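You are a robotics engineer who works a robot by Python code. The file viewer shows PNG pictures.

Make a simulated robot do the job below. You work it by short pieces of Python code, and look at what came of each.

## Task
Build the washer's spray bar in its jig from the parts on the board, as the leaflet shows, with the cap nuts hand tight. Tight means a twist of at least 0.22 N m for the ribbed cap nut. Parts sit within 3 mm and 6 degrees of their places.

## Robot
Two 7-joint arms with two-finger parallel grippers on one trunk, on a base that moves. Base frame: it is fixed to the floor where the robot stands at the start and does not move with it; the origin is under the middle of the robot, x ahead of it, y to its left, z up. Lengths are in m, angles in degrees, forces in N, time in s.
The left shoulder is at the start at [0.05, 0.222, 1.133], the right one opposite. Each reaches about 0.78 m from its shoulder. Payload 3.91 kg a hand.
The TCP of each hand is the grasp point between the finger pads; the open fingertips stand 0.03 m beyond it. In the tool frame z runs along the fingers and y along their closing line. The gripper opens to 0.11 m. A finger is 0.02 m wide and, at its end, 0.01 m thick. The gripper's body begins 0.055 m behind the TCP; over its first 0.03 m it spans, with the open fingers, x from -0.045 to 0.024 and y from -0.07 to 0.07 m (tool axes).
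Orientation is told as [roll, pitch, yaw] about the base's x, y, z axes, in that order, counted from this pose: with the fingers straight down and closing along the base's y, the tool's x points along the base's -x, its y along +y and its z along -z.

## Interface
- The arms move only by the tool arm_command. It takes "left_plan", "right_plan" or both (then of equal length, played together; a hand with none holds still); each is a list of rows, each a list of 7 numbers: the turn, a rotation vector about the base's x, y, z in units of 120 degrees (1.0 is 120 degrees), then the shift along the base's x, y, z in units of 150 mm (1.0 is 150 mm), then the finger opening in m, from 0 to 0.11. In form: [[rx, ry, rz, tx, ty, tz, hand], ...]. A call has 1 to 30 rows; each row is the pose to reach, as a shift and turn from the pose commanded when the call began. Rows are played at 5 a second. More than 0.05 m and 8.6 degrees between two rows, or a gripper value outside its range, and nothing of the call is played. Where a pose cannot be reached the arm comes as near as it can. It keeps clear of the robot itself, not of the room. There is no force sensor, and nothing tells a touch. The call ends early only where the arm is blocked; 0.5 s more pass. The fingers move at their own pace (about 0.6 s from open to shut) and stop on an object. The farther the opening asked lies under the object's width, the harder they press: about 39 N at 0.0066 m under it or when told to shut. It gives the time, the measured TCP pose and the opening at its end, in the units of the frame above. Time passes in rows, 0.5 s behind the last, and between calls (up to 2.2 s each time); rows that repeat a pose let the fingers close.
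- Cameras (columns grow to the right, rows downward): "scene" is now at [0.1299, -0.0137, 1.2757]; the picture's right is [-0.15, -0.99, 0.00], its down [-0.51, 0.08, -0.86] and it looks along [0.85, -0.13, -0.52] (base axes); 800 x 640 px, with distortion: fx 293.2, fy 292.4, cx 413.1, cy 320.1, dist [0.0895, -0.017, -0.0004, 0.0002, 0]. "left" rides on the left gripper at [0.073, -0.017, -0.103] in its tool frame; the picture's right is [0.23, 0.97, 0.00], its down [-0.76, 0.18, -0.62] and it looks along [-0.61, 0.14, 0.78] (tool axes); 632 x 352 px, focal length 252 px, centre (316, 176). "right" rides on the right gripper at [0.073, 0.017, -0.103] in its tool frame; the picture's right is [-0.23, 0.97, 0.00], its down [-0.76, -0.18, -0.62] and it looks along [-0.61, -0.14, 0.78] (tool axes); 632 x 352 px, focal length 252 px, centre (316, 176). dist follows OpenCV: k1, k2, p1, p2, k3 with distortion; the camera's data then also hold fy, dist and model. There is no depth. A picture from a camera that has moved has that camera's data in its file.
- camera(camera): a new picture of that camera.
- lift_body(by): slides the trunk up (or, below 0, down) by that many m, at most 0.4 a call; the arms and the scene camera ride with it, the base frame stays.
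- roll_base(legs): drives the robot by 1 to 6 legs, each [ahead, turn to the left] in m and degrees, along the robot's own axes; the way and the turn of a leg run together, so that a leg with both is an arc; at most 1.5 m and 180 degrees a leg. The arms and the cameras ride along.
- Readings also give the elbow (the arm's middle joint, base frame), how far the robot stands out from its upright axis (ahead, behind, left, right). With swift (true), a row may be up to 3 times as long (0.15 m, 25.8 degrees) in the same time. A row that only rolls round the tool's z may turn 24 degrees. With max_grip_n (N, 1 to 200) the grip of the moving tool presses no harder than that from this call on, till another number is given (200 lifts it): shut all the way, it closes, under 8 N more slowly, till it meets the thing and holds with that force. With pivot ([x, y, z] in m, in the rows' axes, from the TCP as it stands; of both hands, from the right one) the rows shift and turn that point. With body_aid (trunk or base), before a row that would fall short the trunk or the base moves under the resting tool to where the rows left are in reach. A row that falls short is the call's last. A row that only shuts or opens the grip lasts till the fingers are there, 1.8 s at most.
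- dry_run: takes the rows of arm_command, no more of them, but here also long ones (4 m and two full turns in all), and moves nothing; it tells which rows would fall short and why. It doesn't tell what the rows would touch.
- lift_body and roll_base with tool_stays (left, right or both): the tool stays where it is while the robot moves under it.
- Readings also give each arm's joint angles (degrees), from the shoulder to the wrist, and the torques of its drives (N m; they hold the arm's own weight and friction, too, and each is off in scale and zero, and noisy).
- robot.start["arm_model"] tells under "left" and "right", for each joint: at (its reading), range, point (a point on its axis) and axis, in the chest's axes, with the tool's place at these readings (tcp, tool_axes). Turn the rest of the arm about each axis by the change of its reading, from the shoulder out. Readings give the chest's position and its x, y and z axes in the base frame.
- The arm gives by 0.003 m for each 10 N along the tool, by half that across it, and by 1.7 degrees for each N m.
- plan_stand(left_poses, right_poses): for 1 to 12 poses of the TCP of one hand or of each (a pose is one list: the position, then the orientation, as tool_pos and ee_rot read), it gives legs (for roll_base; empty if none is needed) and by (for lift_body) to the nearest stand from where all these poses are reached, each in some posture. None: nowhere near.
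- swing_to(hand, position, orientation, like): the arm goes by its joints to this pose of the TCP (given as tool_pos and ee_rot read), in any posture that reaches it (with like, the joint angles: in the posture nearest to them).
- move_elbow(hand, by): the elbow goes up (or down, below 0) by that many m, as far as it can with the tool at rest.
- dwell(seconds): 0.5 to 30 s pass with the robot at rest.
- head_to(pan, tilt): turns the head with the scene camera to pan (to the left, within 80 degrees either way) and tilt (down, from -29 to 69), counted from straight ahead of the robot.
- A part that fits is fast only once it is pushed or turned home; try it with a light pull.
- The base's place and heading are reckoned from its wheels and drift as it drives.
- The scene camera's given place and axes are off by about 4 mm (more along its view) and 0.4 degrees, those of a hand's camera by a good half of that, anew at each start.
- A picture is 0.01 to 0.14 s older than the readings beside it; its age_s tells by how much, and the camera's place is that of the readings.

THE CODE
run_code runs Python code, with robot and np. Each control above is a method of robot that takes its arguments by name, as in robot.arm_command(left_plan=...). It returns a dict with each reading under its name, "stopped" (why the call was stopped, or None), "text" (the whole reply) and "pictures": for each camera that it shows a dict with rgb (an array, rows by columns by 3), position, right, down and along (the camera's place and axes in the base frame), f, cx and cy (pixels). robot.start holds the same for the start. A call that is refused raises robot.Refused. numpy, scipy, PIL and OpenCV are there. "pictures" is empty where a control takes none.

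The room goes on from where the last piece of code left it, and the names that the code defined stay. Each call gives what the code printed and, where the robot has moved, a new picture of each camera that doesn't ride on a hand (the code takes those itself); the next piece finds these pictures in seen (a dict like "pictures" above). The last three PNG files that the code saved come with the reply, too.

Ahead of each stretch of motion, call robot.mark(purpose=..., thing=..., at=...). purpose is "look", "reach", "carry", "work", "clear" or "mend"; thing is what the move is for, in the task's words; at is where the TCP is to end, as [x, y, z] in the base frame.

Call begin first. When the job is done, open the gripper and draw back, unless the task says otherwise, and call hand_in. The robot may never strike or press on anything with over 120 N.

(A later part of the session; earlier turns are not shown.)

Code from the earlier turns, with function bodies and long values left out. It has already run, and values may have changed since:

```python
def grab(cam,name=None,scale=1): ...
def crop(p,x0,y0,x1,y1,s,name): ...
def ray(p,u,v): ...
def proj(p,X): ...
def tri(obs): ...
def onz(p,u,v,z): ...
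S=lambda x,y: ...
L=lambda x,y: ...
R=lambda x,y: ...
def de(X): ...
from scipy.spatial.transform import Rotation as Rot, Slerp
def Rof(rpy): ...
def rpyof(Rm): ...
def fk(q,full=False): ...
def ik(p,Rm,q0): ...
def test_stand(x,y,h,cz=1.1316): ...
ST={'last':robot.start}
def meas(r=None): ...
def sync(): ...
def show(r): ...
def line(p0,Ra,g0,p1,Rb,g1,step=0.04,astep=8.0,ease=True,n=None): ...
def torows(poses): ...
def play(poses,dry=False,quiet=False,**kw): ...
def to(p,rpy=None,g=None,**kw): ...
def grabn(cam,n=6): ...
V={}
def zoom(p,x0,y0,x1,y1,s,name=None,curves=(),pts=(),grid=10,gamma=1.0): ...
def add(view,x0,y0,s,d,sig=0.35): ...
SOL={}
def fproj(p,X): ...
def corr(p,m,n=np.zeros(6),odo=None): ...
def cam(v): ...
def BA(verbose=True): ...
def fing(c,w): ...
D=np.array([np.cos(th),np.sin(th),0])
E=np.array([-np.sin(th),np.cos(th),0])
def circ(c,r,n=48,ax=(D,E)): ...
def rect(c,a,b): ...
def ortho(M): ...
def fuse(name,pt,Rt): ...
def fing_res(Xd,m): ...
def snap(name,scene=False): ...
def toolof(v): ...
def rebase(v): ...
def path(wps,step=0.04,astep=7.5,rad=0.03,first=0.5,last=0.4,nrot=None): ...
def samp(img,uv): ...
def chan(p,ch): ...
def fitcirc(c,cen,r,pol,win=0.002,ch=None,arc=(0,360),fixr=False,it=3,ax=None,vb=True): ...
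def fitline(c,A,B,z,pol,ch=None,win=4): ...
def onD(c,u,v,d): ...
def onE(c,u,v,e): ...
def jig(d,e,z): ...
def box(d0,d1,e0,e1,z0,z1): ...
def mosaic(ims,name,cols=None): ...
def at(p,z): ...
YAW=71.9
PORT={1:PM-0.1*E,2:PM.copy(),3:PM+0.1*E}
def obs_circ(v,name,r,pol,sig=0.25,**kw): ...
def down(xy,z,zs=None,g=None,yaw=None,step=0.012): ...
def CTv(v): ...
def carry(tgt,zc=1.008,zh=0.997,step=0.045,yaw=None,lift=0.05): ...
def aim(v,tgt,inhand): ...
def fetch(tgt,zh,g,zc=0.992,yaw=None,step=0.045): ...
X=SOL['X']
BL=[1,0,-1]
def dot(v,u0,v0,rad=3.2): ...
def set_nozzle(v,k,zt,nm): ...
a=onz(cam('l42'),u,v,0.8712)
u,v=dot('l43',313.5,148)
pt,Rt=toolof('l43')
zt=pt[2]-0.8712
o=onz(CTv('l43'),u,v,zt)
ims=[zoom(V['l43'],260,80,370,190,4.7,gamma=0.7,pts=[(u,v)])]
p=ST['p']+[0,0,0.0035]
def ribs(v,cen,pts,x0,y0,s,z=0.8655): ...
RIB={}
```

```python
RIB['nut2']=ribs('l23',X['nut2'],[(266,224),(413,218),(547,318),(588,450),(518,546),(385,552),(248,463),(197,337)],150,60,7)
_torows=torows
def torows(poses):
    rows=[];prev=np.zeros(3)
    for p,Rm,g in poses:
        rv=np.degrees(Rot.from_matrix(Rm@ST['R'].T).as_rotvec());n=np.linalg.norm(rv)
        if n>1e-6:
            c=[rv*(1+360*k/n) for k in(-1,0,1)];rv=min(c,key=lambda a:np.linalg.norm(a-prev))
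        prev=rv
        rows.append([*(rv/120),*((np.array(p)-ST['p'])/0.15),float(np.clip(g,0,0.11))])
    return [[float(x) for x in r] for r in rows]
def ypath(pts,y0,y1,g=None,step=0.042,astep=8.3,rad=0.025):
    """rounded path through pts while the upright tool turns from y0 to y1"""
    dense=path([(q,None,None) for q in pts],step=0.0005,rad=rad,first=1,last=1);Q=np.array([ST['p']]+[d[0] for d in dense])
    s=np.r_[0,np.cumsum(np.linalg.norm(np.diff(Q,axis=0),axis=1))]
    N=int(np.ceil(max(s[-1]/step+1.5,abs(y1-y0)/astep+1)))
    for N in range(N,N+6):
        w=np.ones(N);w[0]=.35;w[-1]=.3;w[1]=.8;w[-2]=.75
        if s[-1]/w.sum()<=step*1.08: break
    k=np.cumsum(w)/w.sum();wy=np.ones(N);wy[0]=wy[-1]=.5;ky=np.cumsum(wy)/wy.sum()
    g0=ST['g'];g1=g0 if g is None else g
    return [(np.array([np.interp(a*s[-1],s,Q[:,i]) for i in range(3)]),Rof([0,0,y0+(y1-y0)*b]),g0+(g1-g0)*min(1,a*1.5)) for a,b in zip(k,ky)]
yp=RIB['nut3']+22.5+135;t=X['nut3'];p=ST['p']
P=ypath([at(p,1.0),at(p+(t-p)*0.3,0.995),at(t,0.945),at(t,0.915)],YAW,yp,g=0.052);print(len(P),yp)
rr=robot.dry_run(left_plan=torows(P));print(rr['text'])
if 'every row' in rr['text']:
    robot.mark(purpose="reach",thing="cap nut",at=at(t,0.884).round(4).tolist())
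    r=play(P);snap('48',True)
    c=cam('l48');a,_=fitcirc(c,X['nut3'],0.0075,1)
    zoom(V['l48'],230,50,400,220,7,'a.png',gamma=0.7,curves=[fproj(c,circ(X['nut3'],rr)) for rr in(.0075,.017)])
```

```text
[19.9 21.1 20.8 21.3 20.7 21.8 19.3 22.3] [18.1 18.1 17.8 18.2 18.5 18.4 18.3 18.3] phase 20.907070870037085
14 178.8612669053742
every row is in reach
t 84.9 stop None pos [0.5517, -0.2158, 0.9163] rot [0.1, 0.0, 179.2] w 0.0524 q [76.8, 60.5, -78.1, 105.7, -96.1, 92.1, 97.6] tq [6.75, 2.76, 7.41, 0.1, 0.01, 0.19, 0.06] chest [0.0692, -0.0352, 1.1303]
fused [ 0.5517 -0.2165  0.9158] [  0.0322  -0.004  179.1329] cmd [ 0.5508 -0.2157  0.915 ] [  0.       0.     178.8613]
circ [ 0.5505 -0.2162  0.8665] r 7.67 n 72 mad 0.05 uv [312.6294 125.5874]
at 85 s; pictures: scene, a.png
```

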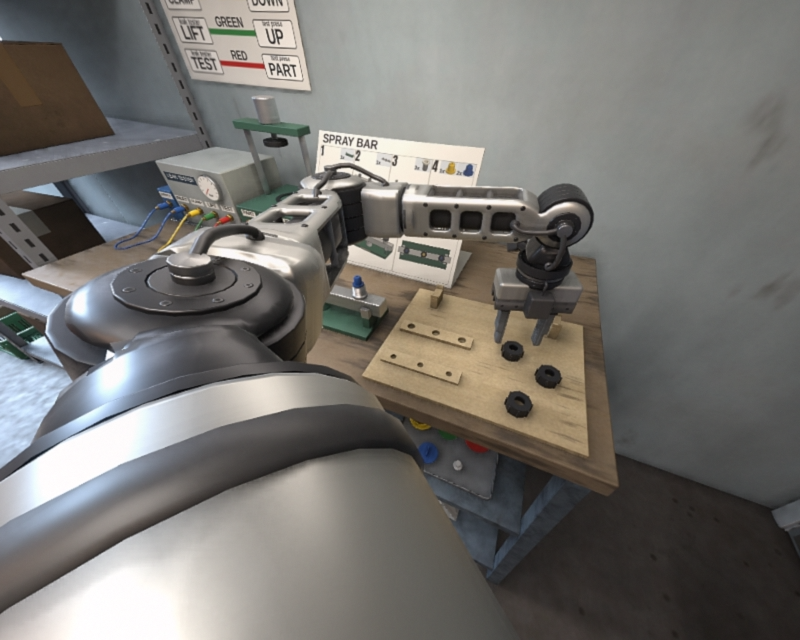

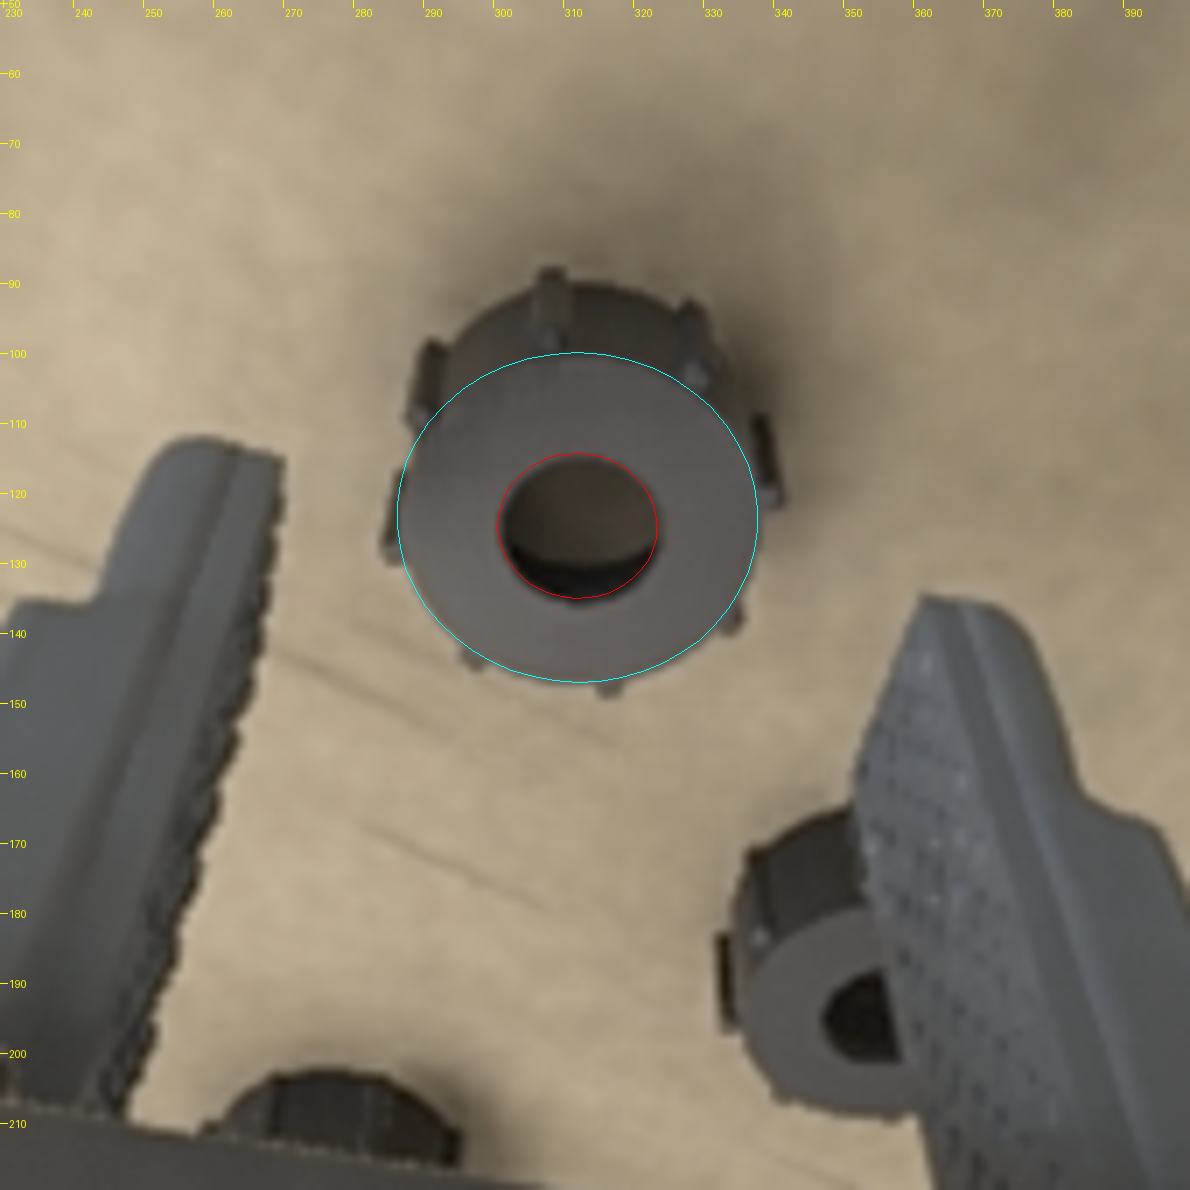

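```python
obs_circ('l48','nut3',0.0075,1);obs_circ('l23','nut2',0.0075,1)
BA(verbose=['nut1','nut2','nut3']);X=SOL['X']
c=cam('l48');a,_=fitcirc(c,X['nut3'],0.0075,1)
for z in(0.846,0.849): fitcirc(c,at(a,z),0.017,1,arc=(-40,30),fixr=True,win=.0015)
rebase('l48')
r=play(down(a,0.884,yaw=yp))
snap('49')
pt,Rt=toolof('l49');zt=pt[2]-X['nut3'][2];o,_=fitcirc(CTv('l49'),[0,0,zt],0.0076,1);print('in tool',o)
ims=[zoom(V['l49'],250,80,380,200,6,gamma=0.7)]
if abs(o[1])<0.001 and abs(o[0])<0.001:
    r=play([(ST['p'],ST['R'],0.0)],max_grip_n=16)
    snap('50');o,_=fitcirc(CTv('l50'),[0,0,zt],0.0076,1);ims.append(zoom(V['l50'],250,80,380,200,6,gamma=0.7))
mosaic(ims,'a.png')
```

```text
circ [ 0.5505 -0.2162  0.8665] r 7.67 n 72 mad 0.05 uv [312.6294 125.5874]
circ [ 0.4985 -0.2629  0.8665] r 7.52 n 72 mad 0.06 uv [205.327  116.6716]
cost 77.64205763635483 n 219
s [-1.2924  1.0708 -0.6463] [ 0.3391  0.1664 -0.2487] sd [1.4435 1.5218 0.9326]
l [ 1.6047 -1.0983 -0.7698] [ 0.2548  0.1819 -0.0333] sd [0.3026 0.4655 0.7919]
r [1.2714 0.4809 0.1251] [-0.1385  0.0242  0.0981] sd [1.2063 1.435  1.34  ]
odo [-0.9554 -0.6385] 1.1841831428101133
nut1 [ 0.4404 -0.2048  0.867 ] [0.4 0.4 0.8] {'s0': [0.1, 0.4], 's3': [-0.1, 0.2], 'l3': [0.7, 0.5], 'l0': [-0.1, 1.0], 'r0': [-0.0, 0.1], 'l10': [0.0, -0.0], 'l17': [-0.1, -0.0]}
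nut2 [ 0.4982 -0.2634  0.867 ] [0.4 0.5 0.8] {'s0': [0.2, -0.1], 's3': [-0.1, -0.1], 'l0': [-0.1, 0.2], 'r0': [0.1, -0.2], 'l23': [0.0, -0.0]}
nut3 [ 0.5509 -0.216   0.867 ] [0.3 0.3 0.8] {'s0': [-0.2, -0.1], 's3': [0.0, -0.1], 'l3': [0.0, -0.1], 'l0': [0.1, -0.0], 'r0': [0.3, 0.1], 'l4': [-0.2, -0.2], 'l5': [0.1, 0.0], 'l10': [-0.0, 0.0], 'l17': [0.1, -0.1], 'l48': [-0.0, -0.0]}
circ [ 0.5508 -0.216   0.867 ] r 7.66 n 72 mad 0.05 uv [312.6294 125.5874]
circ [ 0.5503 -0.216   0.846 ] r 17.00 n 53 mad 0.04 uv [312.6366 112.8962]
circ [ 0.5513 -0.2158  0.849 ] r 17.00 n 55 mad 0.07 uv [312.6272 113.2974]
t 86.1 stop None pos [0.5504, -0.2153, 0.8832] rot [0.0, 0.0, 178.6] w 0.0524 q [73.2, 60.2, -79.6, 105.2, -99.1, 88.0, 96.9] tq [6.37, 3.3, 7.16, 0.7, -0.12, -0.02, 0.18] chest [0.0692, -0.0352, 1.1303]
fused [ 0.5509 -0.2157  0.8831] [ -0.0081   0.0249 178.5488] cmd [ 0.5508 -0.216   0.884 ] [  0.       0.     178.8613]
circ [0.0005 0.     0.0161] r 7.60 n 72 mad 0.04 uv [313.5263 150.6413]
in tool [0.0005 0.     0.0161]
t 87.3 stop None pos [0.5493, -0.2165, 0.8843] rot [0.0, 0.0, 178.6] w 0.0362 q [73.3, 60.2, -79.5, 105.1, -99.1, 88.1, 96.9] tq [6.56, 3.26, 6.99, 0.74, -0.04, 0.03, 0.11] chest [0.0692, -0.0352, 1.1303]
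fused [ 0.5509 -0.2166  0.8844] [  0.0587   0.0384 178.5687] cmd [ 0.5508 -0.216   0.884 ] [  0.       0.     178.8613]
circ [ 0.0007 -0.0001  0.0161] r 7.56 n 72 mad 0.05 uv [313.3642 150.2846]
at 87 s; pictures: scene, a.png
```

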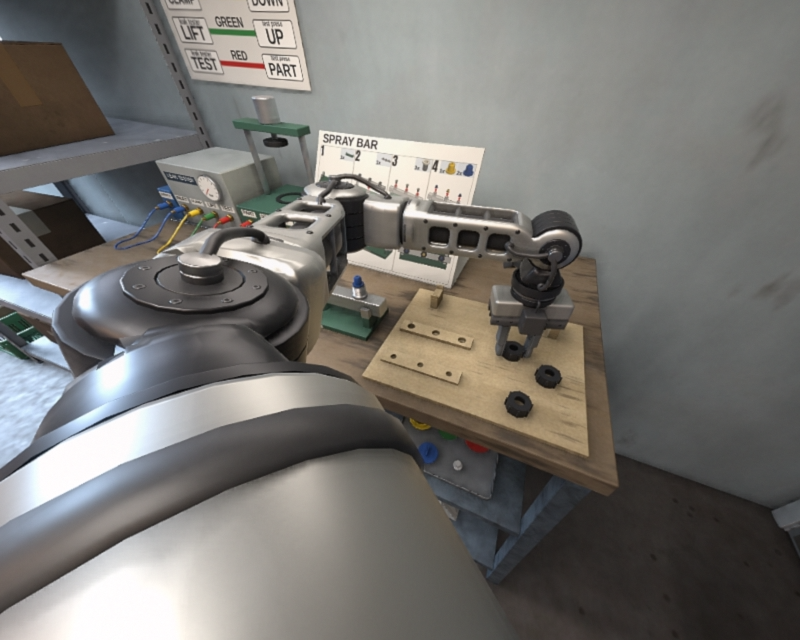

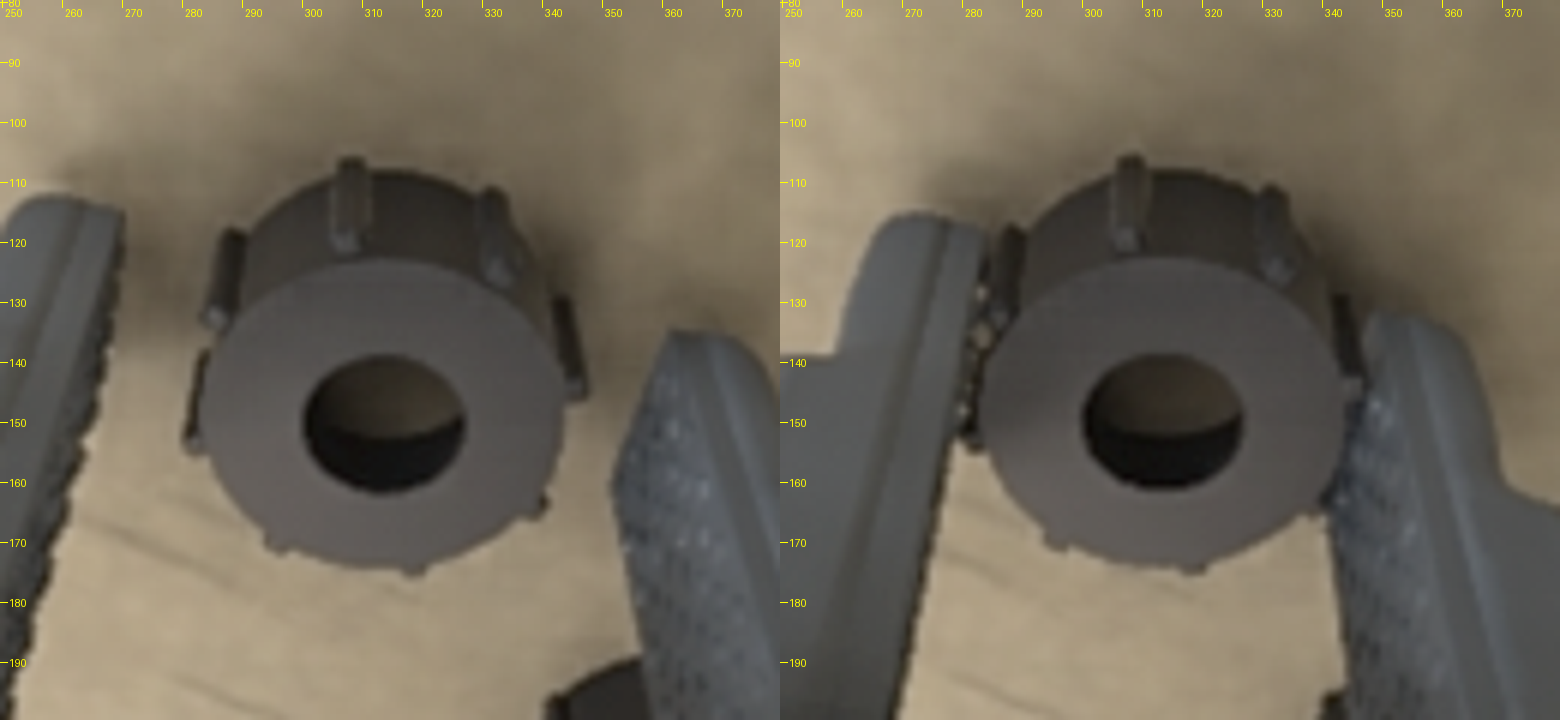

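```python
ZT=0.0167
p=ST['p'];t=PORT[1];Y0=283.
P=ypath([at(p,0.94),at(p+(t-p)*0.55,1.015),at(t,1.022),at(t,1.010)],yp,Y0);print(len(P))
rr=robot.dry_run(left_plan=torows(P));print(rr['text'])
if 'every row' in rr['text']:
    robot.mark(purpose="carry",thing="cap nut",at=at(t,0.962).round(4).tolist())
    r=play(P);snap('51',True)
    c=cam('l51');o,_=fitcirc(CTv('l51'),[0,0,ZT],0.0076,1)
    zoom(V['l51'],240,50,390,190,8,'a.png',gamma=0.7,curves=[fproj(c,circ(at(t,z),rr)) for z,rr in((.9345,.0108),(.951,.005),(.9325,.01175))])
```

```text
14
every row is in reach
t 90.6 stop None pos [0.6261, 0.0739, 1.008] rot [0.0, -0.1, -77.3] w 0.0362 q [83.5, 112.6, -72.1, 113.1, -83.0, 99.9, 158.2] tq [0.2, 2.48, 6.43, -0.52, -0.04, -0.04, 0.01] chest [0.0691, -0.0352, 1.13]
fused [0.6272 0.0741 1.0084] [  0.0057  -0.0672 -77.3214] cmd [0.6278 0.074  1.01  ] [  0.   0. -77.]
circ [-0.0002  0.0001  0.0167] r 7.29 n 49 mad 0.12 uv [313.3528 151.1519]
at 91 s; pictures: scene, a.png
```

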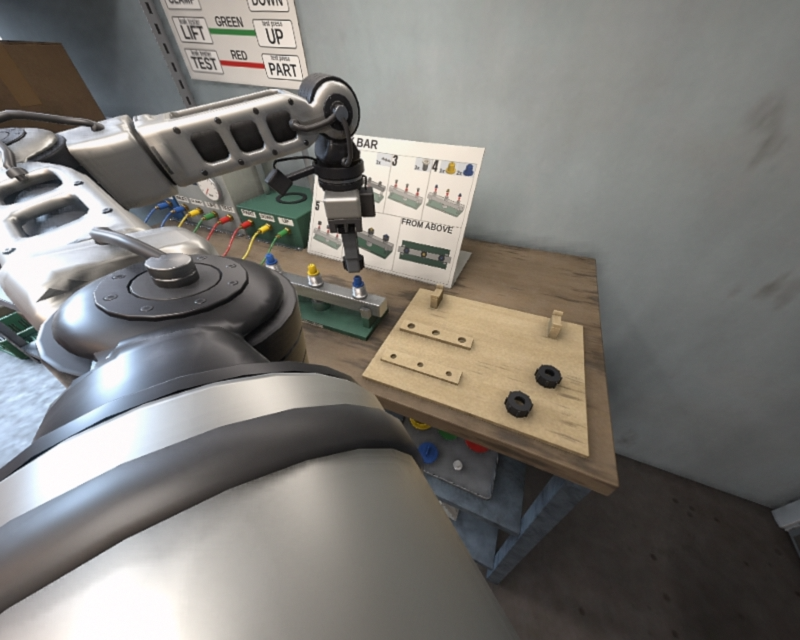

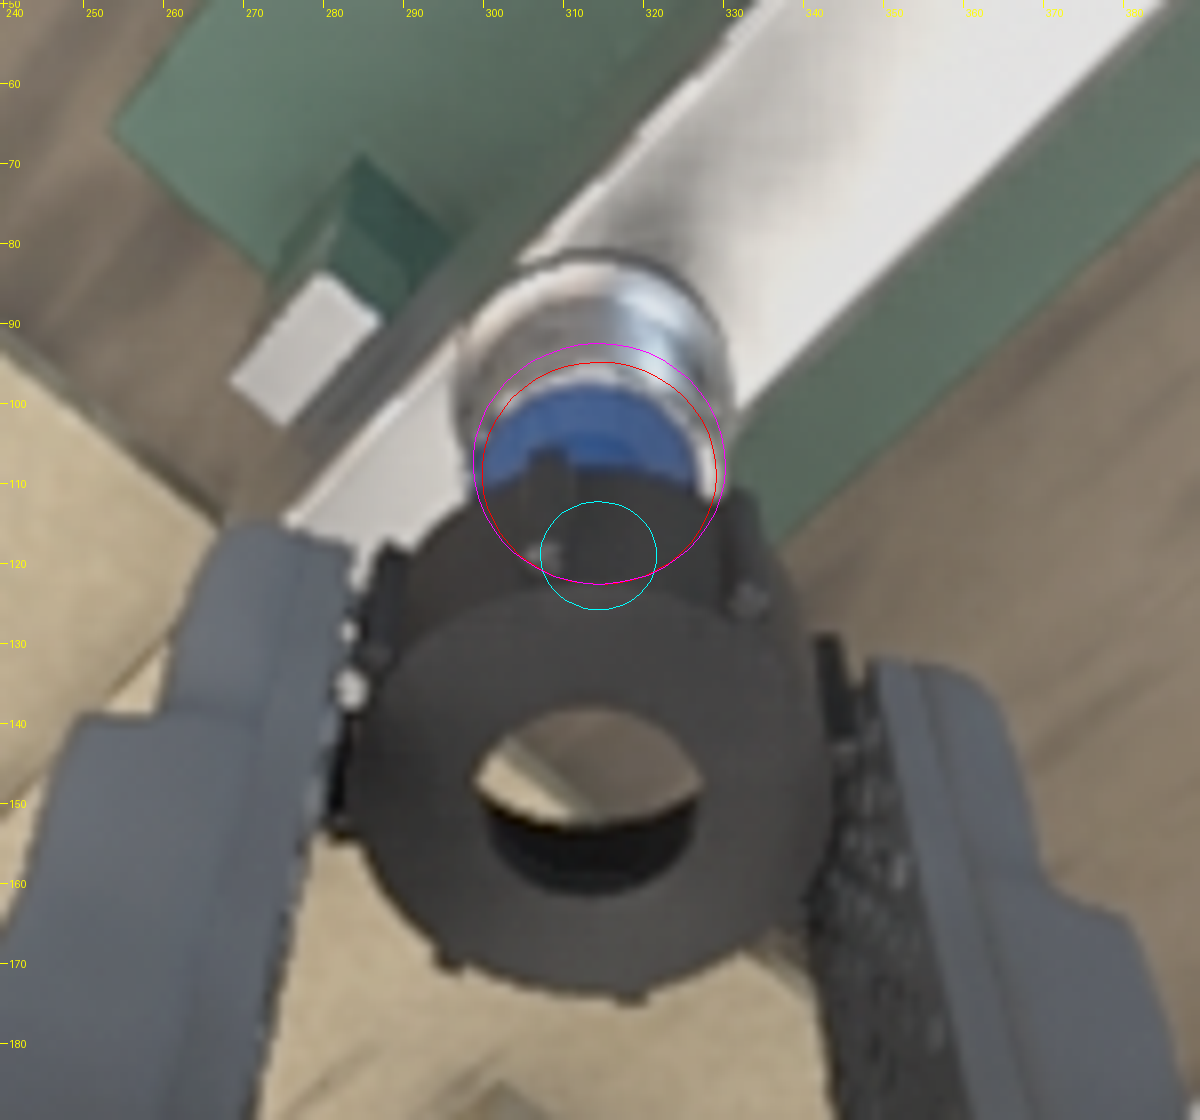

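```python
def camdir(v):
    pt,Rt=toolof(v);d=cam(v)['position']-pt;return np.degrees(np.arctan2(d[1],d[0]))
for v,k in(('l13',3),('l20',2),('l26',1)):
    c=cam(v);a0=camdir(v);b,_=fitcirc(c,at(PORT[k],.9325),0.0085,1,arc=(a0-95,a0+95),fixr=True,vb=False)
    for z in(0.909,0.912):
        cc,rr=fitcirc(c,at(b,z),0.0135,-1,arc=(a0-75,a0+75),win=.0015,vb=False);print(v,z,round(rr*1000,2),np.round([(cc-b)@D*1000,(cc-b)@E*1000],2),b)
v='l51';c=cam(v);a0=camdir(v);print(a0)
for z in(0.909,0.912):
    cc,rr=fitcirc(c,at(PORT[1],z),0.0135,-1,arc=(a0-75,a0+75),win=.002)
nf,_=fitcirc(c,at(PORT[1]-0.0012*E,.9345),0.0108,1,arc=(a0-80,a0+80),ch=BL,win=.002)
for v in('l47',):
    c=cam(v);a0=camdir(v);fitcirc(c,at(PORT[1],.9345),0.0108,1,arc=(a0-80,a0+80),ch=BL,win=.002);fitcirc(c,at(PORT[1],.912),0.0135,-1,arc=(a0-75,a0+75),win=.002)
    u,w=dot(v,314.5,148.8);print(onz(c,u,w,0.951))
```

```text
l13 0.909 15.06 [-0.45  1.66] [0.6902 0.2647 0.9325]
l13 0.912 14.86 [-0.19  0.51] [0.6902 0.2647 0.9325]
l20 0.909 15.0 [-0.42  1.6 ] [0.6586 0.1687 0.9325]
l20 0.912 14.76 [-0.14  0.33] [0.6586 0.1687 0.9325]
l26 0.909 14.93 [-0.45  1.64] [0.6283 0.0738 0.9325]
l26 0.912 14.68 [-0.19  0.4 ] [0.6283 0.0738 0.9325]
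115.04494159865357
circ [0.6284 0.0706 0.909 ] r 14.57 n 57 mad 0.07 uv [313.4092 100.2707]
circ [0.6279 0.0717 0.912 ] r 14.35 n 57 mad 0.07 uv [313.4089 100.2673]
circ [0.6276 0.0719 0.9345] r 10.58 n 72 mad 0.06 uv [312.8932 111.5005]
circ [0.6278 0.0748 0.9345] r 10.32 n 72 mad 0.10 uv [314.6336 133.4211]
circ [0.6284 0.0752 0.912 ] r 14.63 n 62 mad 0.08 uv [313.7838 118.2129]
[0.628  0.0758 0.951 ]
at 91 s; pictures: none, as the robot has not moved
```

```python
ZF=0.936;ZN=0.9525
o,_=fitcirc(CTv('l50'),[0,0,ZT],0.0076,1)
fitcirc(CTv('l51'),[o[0],o[1],ZT+0.0195],0.0125,-1,arc=(155,205),win=.002)
for rr in(.012,.0125,.013): fitcirc(CTv('l51'),[o[0],o[1],ZT+0.0195],rr,-1,arc=(155,205),win=.002,fixr=True)
v='l51';c=cam(v);a0=camdir(v)
nf,_=fitcirc(c,at(nf,ZF),0.0107,1,arc=(a0-80,a0+80),ch=BL,win=.0015,fixr=True)
cc,_=fitcirc(c,at(nf,0.9135),0.0146,-1,arc=(a0-75,a0+75),win=.0015,fixr=True)
b=(2*nf+cc)/3
rebase(v);t=b-Rof([0,0,Y0])@np.array([o[0],o[1],0]);print(t,t-ST['p'])
r=play(down(t,0.978,yaw=Y0))
snap('52')
ct=CTv('l52');pt,Rt=toolof('l52')
zoom(V['l52'],260,80,370,190,10,'a.png',gamma=0.6,curves=[fproj(ct,circ([o[0],o[1],z],rr,ax=np.eye(3)[:2])) for z,rr in((ZT,.0076),(pt[2]-ZN,.005),(pt[2]-ZN,.0014),(pt[2]-.9135,.0146))])
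```

```text
circ [ 0.0004 -0.      0.0167] r 7.60 n 72 mad 0.05 uv [313.3643 150.2846]
circ [-0.0016 -0.0002  0.0362] r 12.17 n 72 mad 0.05 uv [312.5387 135.9235]
circ [-0.0018 -0.0002  0.0362] r 12.00 n 72 mad 0.06 uv [312.5088 136.1706]
circ [-0.0012 -0.0002  0.0362] r 12.50 n 72 mad 0.05 uv [312.6962 135.4595]
circ [-0.0007 -0.0002  0.0362] r 13.00 n 72 mad 0.05 uv [312.9083 134.751 ]
circ [0.6274 0.0723 0.936 ] r 10.70 n 72 mad 0.07 uv [312.8681 111.82  ]
circ [0.6279 0.0719 0.9135] r 14.60 n 54 mad 0.06 uv [313.4691 100.7583]
[0.6276 0.0718 0.9285] [ 0.0004 -0.0023 -0.0799]
t 91.7 stop None pos [0.6277, 0.0704, 0.9793] rot [0.0, 0.0, -76.8] w 0.0362 q [81.4, 113.0, -76.6, 114.1, -84.7, 93.6, 158.9] tq [-0.15, 3.05, 6.71, -0.38, -0.04, -0.03, 0.03] chest [0.0692, -0.0352, 1.13]
fused [0.6284 0.0712 0.9791] [  0.0597   0.0409 -76.8378] cmd [0.6276 0.0718 0.978 ] [  0.   0. -77.]
at 92 s; pictures: scene, a.png
```

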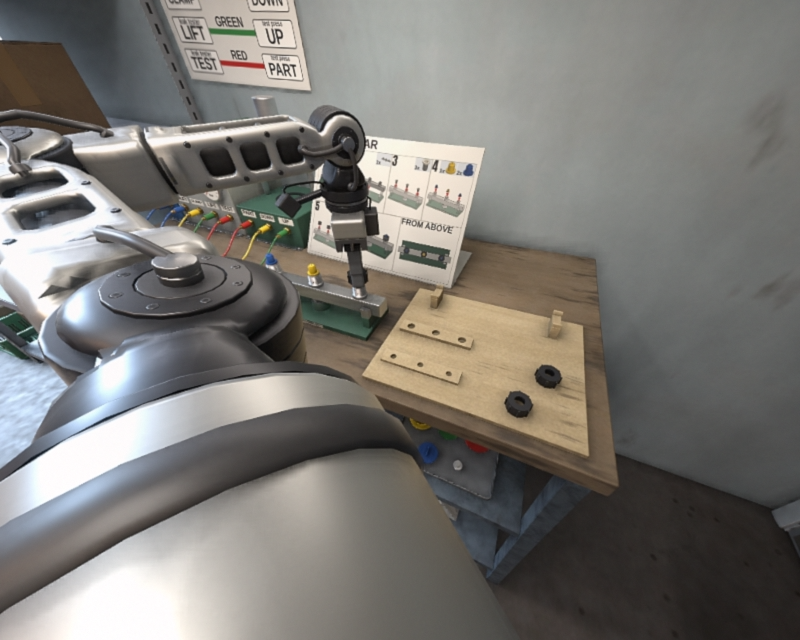

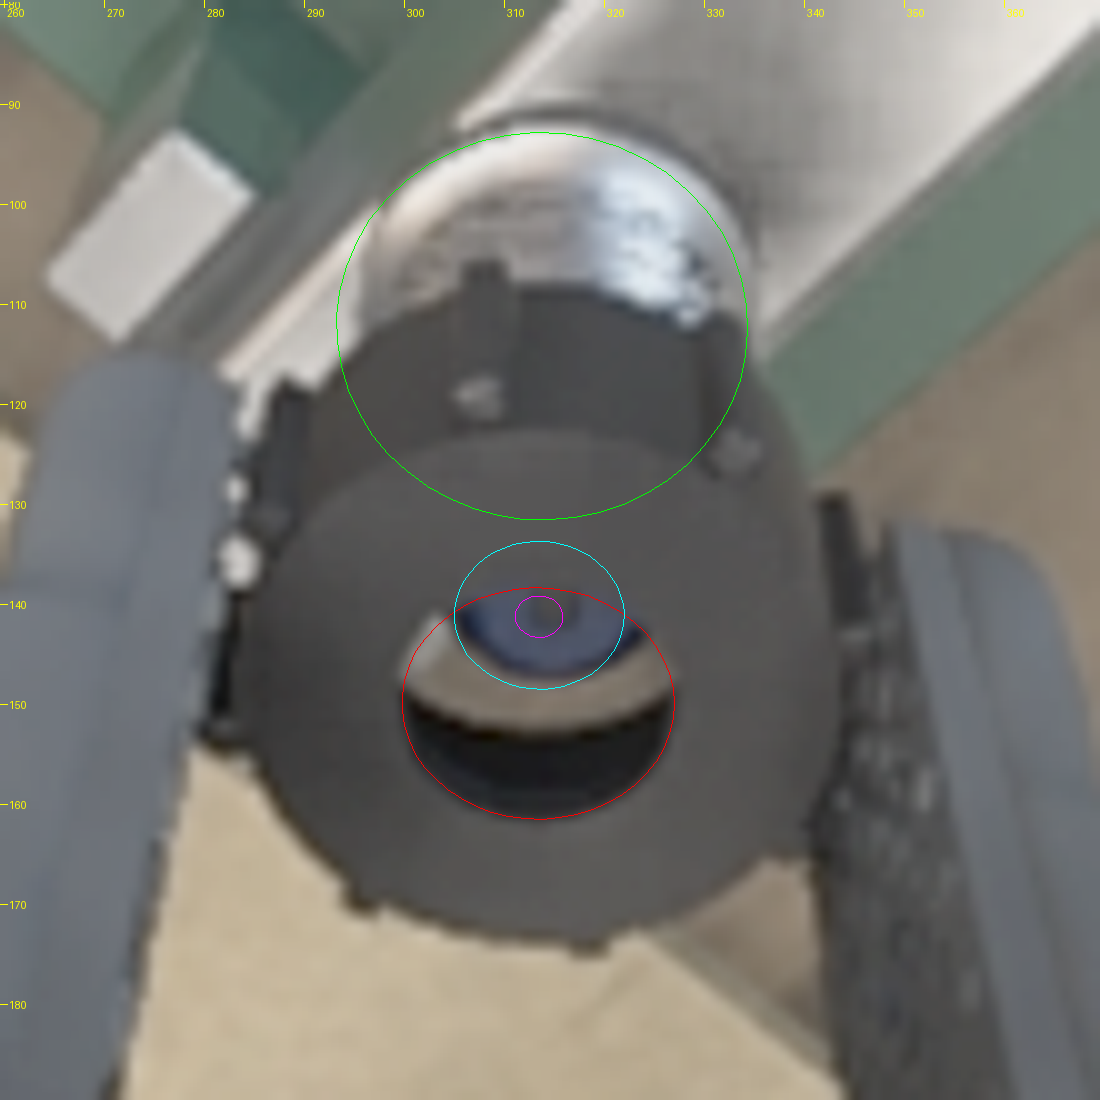

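```python
q=onz(ct,315.0,140.7,pt[2]-ZN);q2,_=fitcirc(ct,[q[0],q[1],pt[2]-.9135],0.0146,-1,arc=(-75,60),win=.0015,fixr=True)
dlt=Rt@np.r_[((q+q2)/2-o)[:2],0];print(q,q2,dlt)
p=ST['p']+dlt*[1,1,0]
r=play([(at(p,z),ST['R'],0.0) for z in(0.9765,0.9725,0.969,0.9655)])
snap('53',True)
ct=CTv('l53');pt,Rt=toolof('l53')
mosaic([zoom(V['l53'],260,80,370,190,8,gamma=0.6,curves=[fproj(ct,circ([o[0],o[1],z],rr,ax=np.eye(3)[:2])) for z,rr in((ZT,.0076),(pt[2]-ZN,.005),(pt[2]-.9135,.0146))]),zoom(V['s53'],335,255,385,315,12,gamma=.6)],'a.png')
```

```text
circ [0.0009 0.0009 0.0656] r 14.60 n 66 mad 0.06 uv [315.2522 112.7104]
[0.0009 0.0008 0.0266] [0.0009 0.0009 0.0656] [0.0007 0.0008 0.    ]
t 92.7 stop None pos [0.6284, 0.0722, 0.9665] rot [0.0, 0.0, -76.8] w 0.0362 q [81.1, 113.1, -78.2, 114.1, -85.4, 91.9, 158.6] tq [0.15, 2.93, 6.37, -0.42, -0.05, -0.09, 0.1] chest [0.0689, -0.0356, 1.1274]
fused [0.629  0.072  0.9667] [  0.0317   0.0243 -76.9082] cmd [0.6283 0.0725 0.9655] [  0.   0. -77.]
at 93 s; pictures: scene, a.png
```

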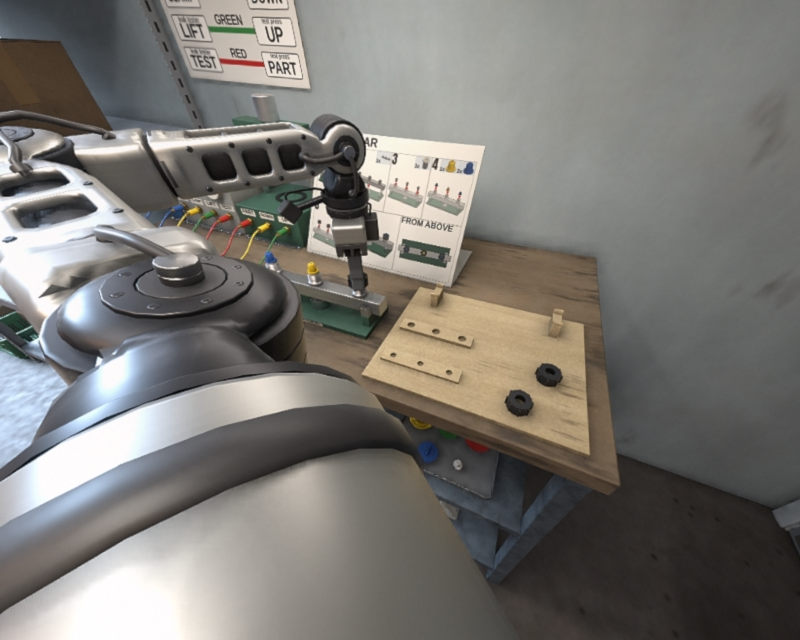

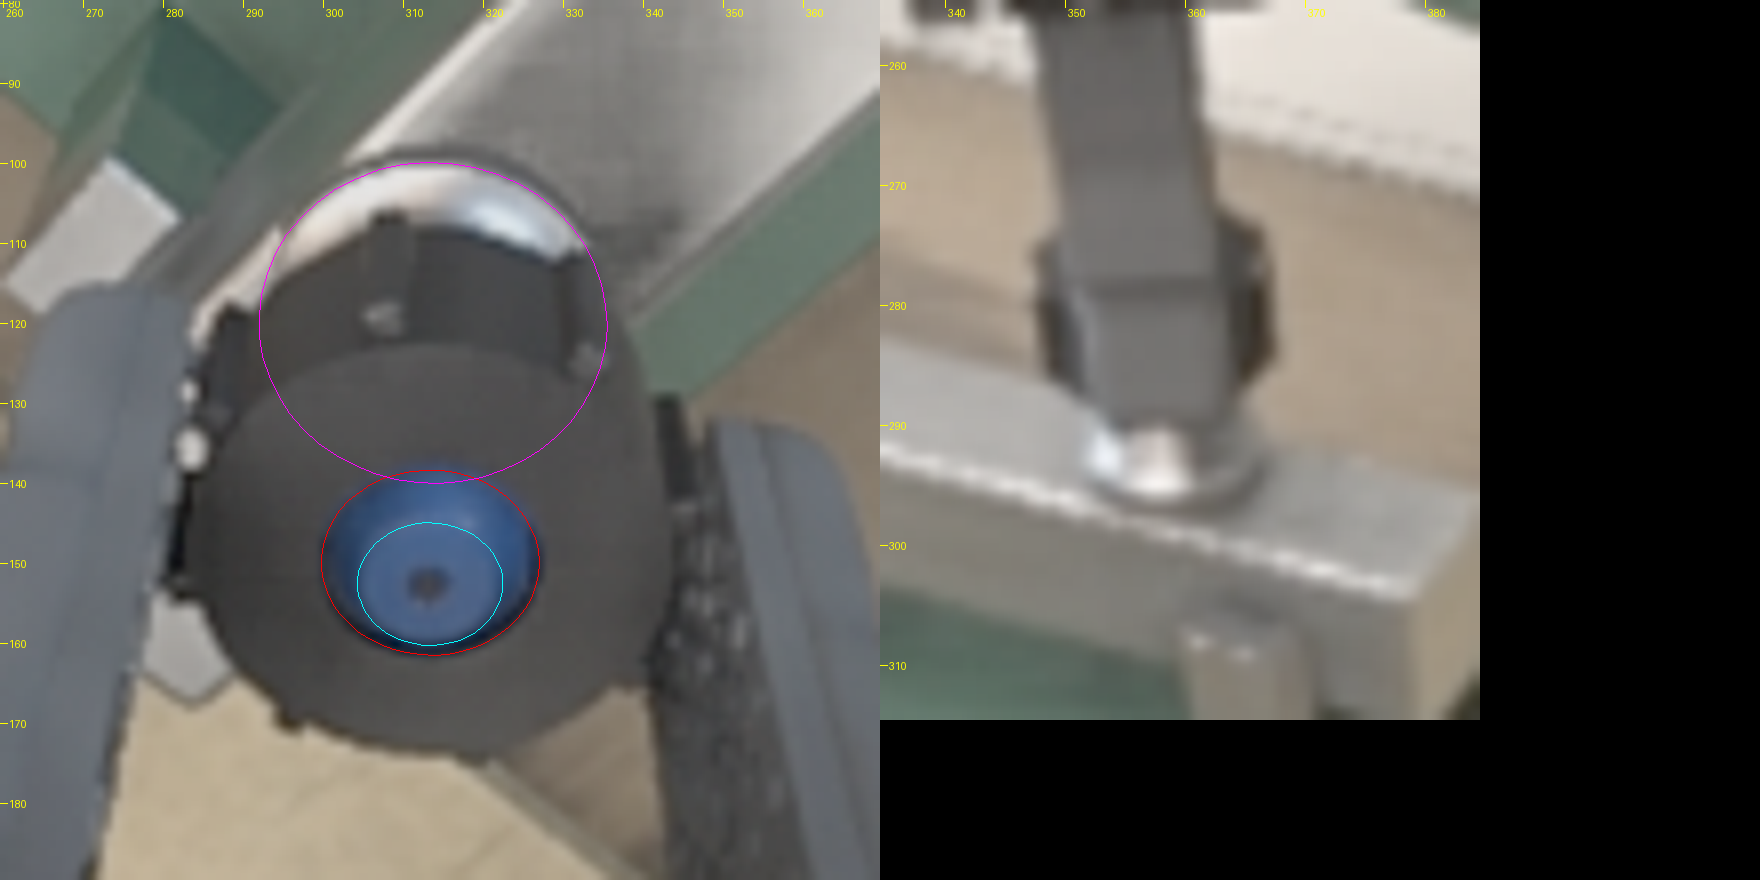

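```python
p=ST['p']
r=play([(at(p,z),ST['R'],0.0) for z in(0.963,0.961)])
snap('54',True)
def nutview(v,name=None):
    ct=CTv(v);u,w=dot(v,313.3,157);d=ray(ct,u,w);k=(o[0]-d[0][0])/d[1][0];q=d[0]+d[1]*k
    print('dot',round(u,2),round(w,2),'nozzle tip above nut top mm %.2f'%((ZT-q[2])*1000),'y %.2f'%(q[1]*1000))
    im=zoom(V[v],260,80,370,190,7,gamma=0.6,pts=[(u,w)])
    if name: im.save(name)
    return im
nutview('l54','a.png')
```

```text
t 93.3 stop None pos [0.6276, 0.072, 0.965] rot [0.1, 0.1, -76.8] w 0.0362 q [80.8, 113.2, -78.6, 114.2, -85.6, 91.3, 158.6] tq [-0.49, 1.56, 4.38, -0.62, 0.04, -0.17, 0.07] chest [0.0684, -0.0357, 1.1275]
fused [0.6285 0.0719 0.9653] [  0.0617   0.0246 -76.8481] cmd [0.6283 0.0725 0.961 ] [  0.   0. -77.]
dot 312.59 155.74 nozzle tip above nut top mm 5.61 y -0.40
at 93 s; pictures: scene, a.png
```

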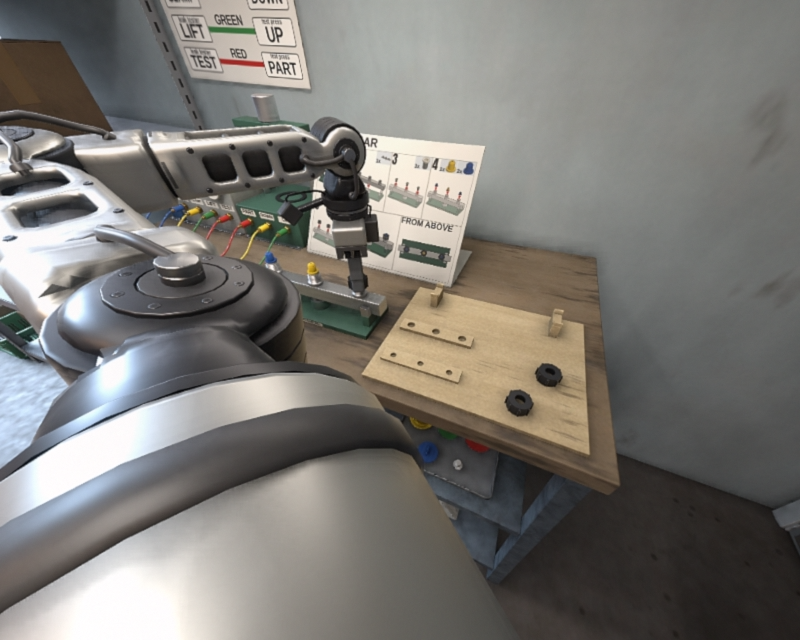

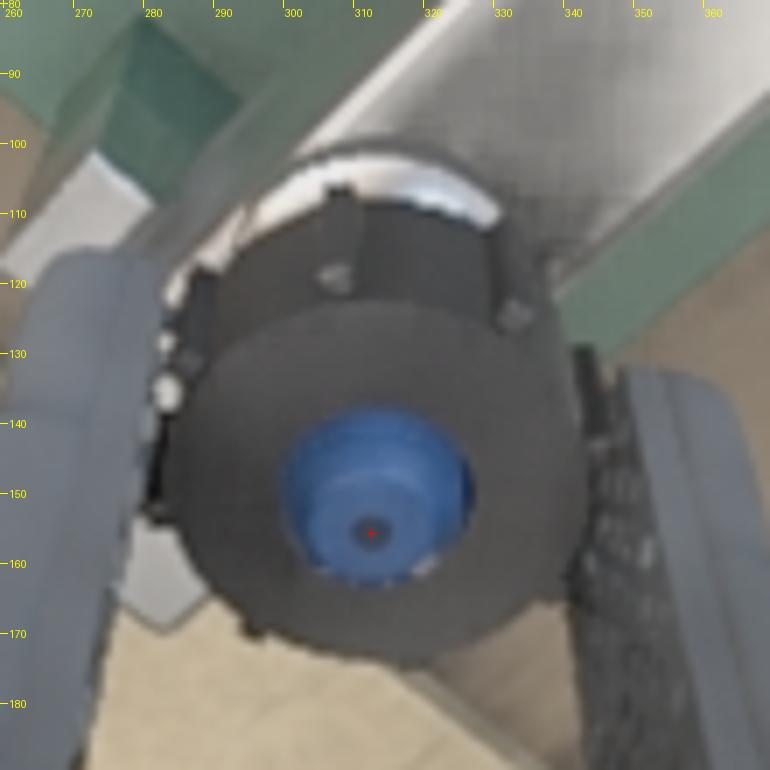

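```python
SC={'yaw':Y0,'ax':ST['p']+Rof([0,0,Y0])@np.array([o[0],o[1],0]),'o':np.array([o[0],o[1],0]),'turned':0}
def turn(deg,dz,row=20.,g=0.0,ease=True,**kw):
    n=int(np.ceil(abs(deg)/row+(0.5 if ease and abs(deg)>row else 0)));w=np.ones(n)
    if ease and n>1: w[-1]=.5
    k=np.cumsum(w)/w.sum();z0=ST['p'][2];P=[]
    for a in k:
        Rm=Rof([0,0,SC['yaw']-deg*a]);P.append((at(SC['ax']-Rm@SC['o'],z0+dz*a),Rm,g))
    r=play(P,**kw);SC['yaw']-=deg;SC['turned']+=deg
    print('turned',SC['turned'],'cmd z',round(ST['p'][2],4),'yaw lag %.2f'%((r['left_ee_rot'][2]-SC['yaw']+180)%360-180),'tq7',r['left_joint torques'][6])
    return r
robot.mark(purpose="work",thing="cap nut",at=at(PORT[1],0.961).round(4).tolist())
r=turn(90,-0.0004)
snap('55',True);nutview('l55','a.png')
```

```text
t 94.7 stop None pos [0.6268, 0.073, 0.9643] rot [0.0, 0.0, -166.8] w 0.0362 q [83.3, 113.2, -81.0, 114.3, -86.4, 91.4, 68.6] tq [-0.37, 1.19, 5.76, -0.62, -0.53, -0.59, 0.05] chest [0.0672, -0.036, 1.1299]
turned 90 cmd z 0.9606 yaw lag 0.20 tq7 0.05
fused [0.6273 0.0725 0.9643] [   0.0458    0.0005 -166.863 ] cmd [0.6279 0.0728 0.9606] [   0.    0. -167.]
dot 312.71 157.12 nozzle tip above nut top mm 6.91 y -0.32
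at 95 s; pictures: scene, a.png
```

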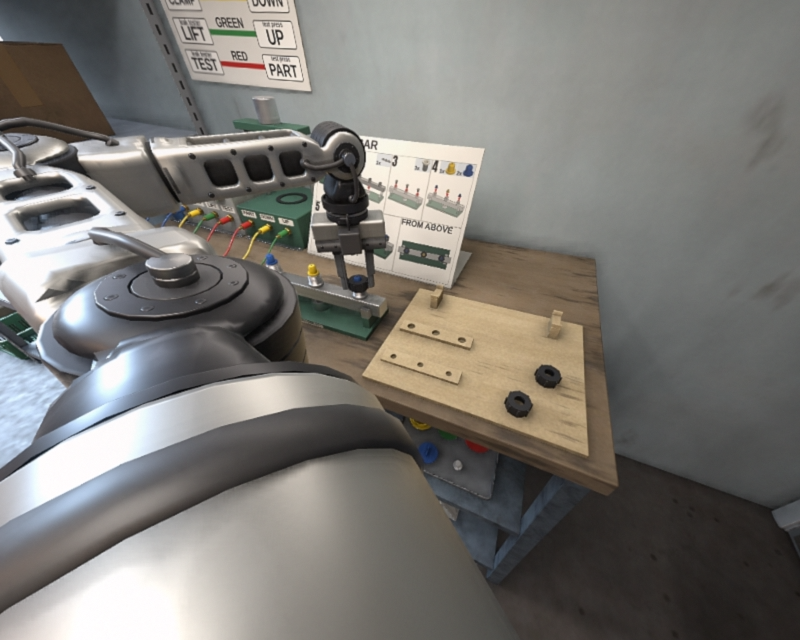

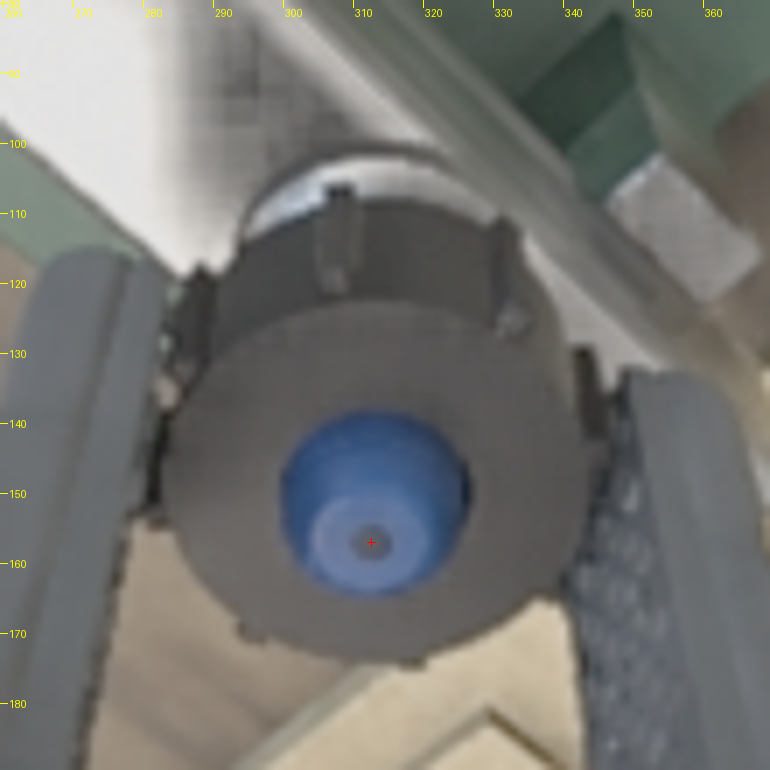

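```python
n=56;ims=[]
for deg in(90,70,65):
    r=turn(deg,-deg/360*0.003)
    snap(str(n));ims.append(nutview('l%d'%n).resize((520,520)));n+=1
    if r['stopped'] or abs(r['left_joint torques'][6]-0.08)>0.2: break
mosaic(ims,'a.png')
```

```text
t 96.2 stop None pos [0.627, 0.0732, 0.9641] rot [-0.1, 0.1, 103.4] w 0.0362 q [85.9, 113.1, -83.0, 114.3, -87.3, 92.1, -21.3] tq [-0.08, 0.3, 4.61, -0.07, 0.31, -0.45, 0.04] chest [0.0678, -0.034, 1.131]
turned 180 cmd z 0.9598 yaw lag 0.40 tq7 0.04
fused [0.6281 0.0736 0.964 ] [ -0.1126   0.0866 103.3   ] cmd [0.6282 0.0732 0.9598] [  0.   0. 103.]
dot 313.95 157.5 nozzle tip above nut top mm 7.04 y 0.36
t 97.4 stop None pos [0.6289, 0.0739, 0.9628] rot [0.0, 0.2, 33.6] w 0.0362 q [86.8, 112.9, -83.6, 113.9, -87.3, 92.7, -91.3] tq [0.0, 0.33, 4.89, -0.03, 0.26, -0.49, -0.02] chest [0.0678, -0.0343, 1.1307]
turned 250 cmd z 0.9593 yaw lag 0.60 tq7 -0.02
fused [0.629  0.0737 0.9629] [ 0.0071  0.1526 33.4908] cmd [0.6286 0.0731 0.9593] [ 0.  0. 33.]
dot 313.97 157.19 nozzle tip above nut top mm 6.74 y 0.37
t 98.6 stop None pos [0.6279, 0.0733, 0.9621] rot [0.1, 0.0, -31.8] w 0.0362 q [87.8, 112.7, -84.6, 114.1, -87.8, 92.8, -156.3] tq [-0.57, -0.21, 4.48, 0.16, 0.07, -0.62, 0.07] chest [0.0688, -0.0346, 1.1326]
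turned 315 cmd z 0.9587 yaw lag 0.20 tq7 0.07
fused [0.6286 0.0731 0.9625] [  0.0449  -0.0075 -31.803 ] cmd [0.6286 0.0727 0.9587] [  0.   0. -32.]
dot 313.26 157.23 nozzle tip above nut top mm 6.91 y -0.02
at 99 s; pictures: scene, a.png
```

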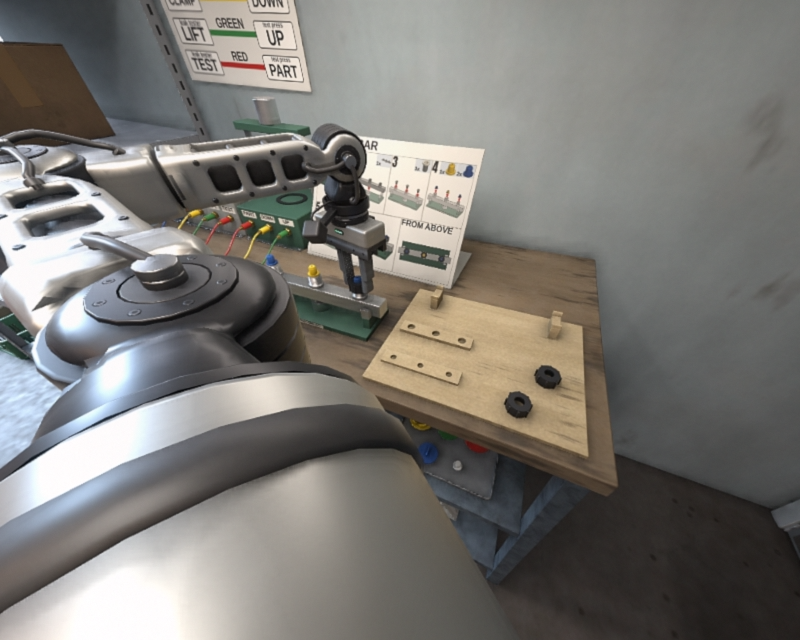

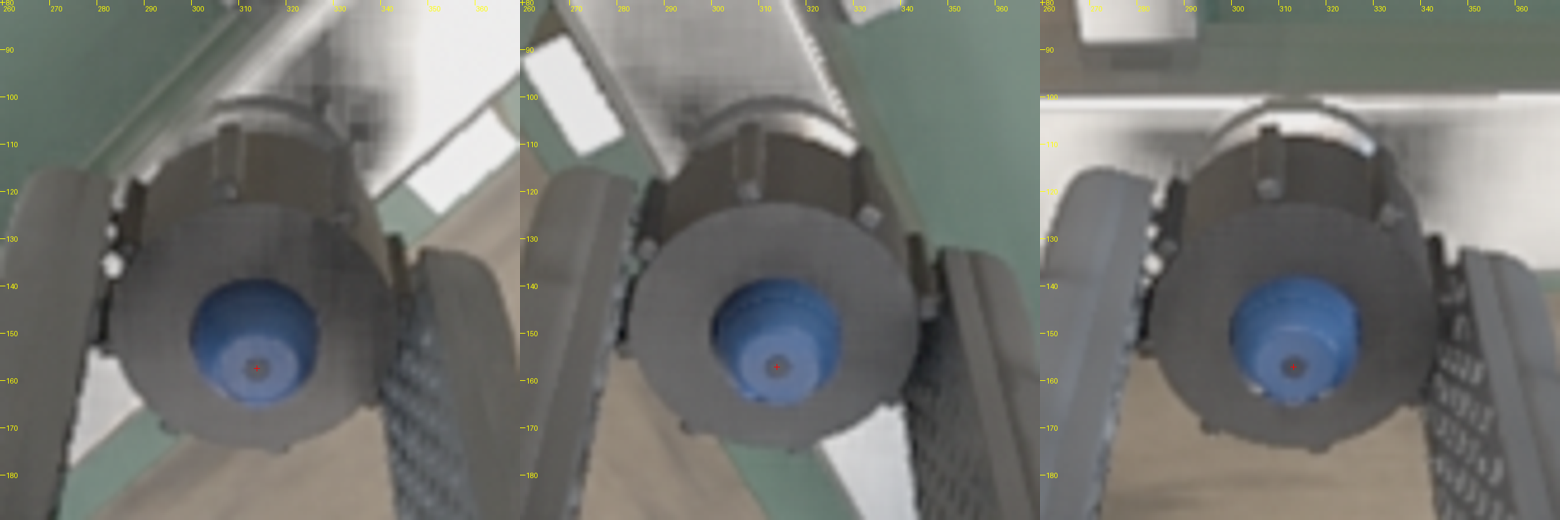

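```python
def windback(deg,z,g=0.048):
    p=at(ST['p'],z);P=[(p,ST['R'],0.0),(p,ST['R'],g)]
    n=int(np.ceil(deg/23.+1));w=np.ones(n);w[0]=w[-1]=.5
    for a in np.cumsum(w)/w.sum():
        Rm=Rof([0,0,SC['yaw']+deg*a]);P.append((at(SC['ax']-Rm@SC['o'],z),Rm,g))
    r=play(P);SC['yaw']+=deg;return r
r=windback(315,0.9615)
snap('59',True)
pt,Rt=toolof('l59');o2,_=fitcirc(CTv('l59'),[o[0],o[1],ZT],0.017,1,arc=(130,230),fixr=True,win=.0015);print(dot('l59',313.3,157))
zoom(V['l59'],250,80,380,190,8,'a.png',gamma=0.6,curves=[fproj(CTv('l59'),circ(o,rr,ax=np.eye(3)[:2])) for rr in(.0076,.017)])
```

```text
t 102.6 stop None pos [0.6277, 0.0733, 0.9618] rot [0.3, 0.1, -76.7] w 0.0473 q [82.3, 113.1, -80.9, 114.5, -86.7, 90.6, 158.9] tq [-0.21, 2.67, 7.06, -0.67, 0.01, 0.09, 0.1] chest [0.067, -0.0352, 1.1312]
fused [0.6288 0.073  0.9615] [  0.2718   0.1029 -76.7297] cmd [0.6283 0.0725 0.9615] [  0.   0. -77.]
circ [ 0.0001 -0.0004  0.0167] r 17.00 n 48 mad 0.06 uv [312.5285 150.5667]
(np.float64(311.52652318884503), np.float64(157.7811458017581))
at 103 s; pictures: scene, a.png
```

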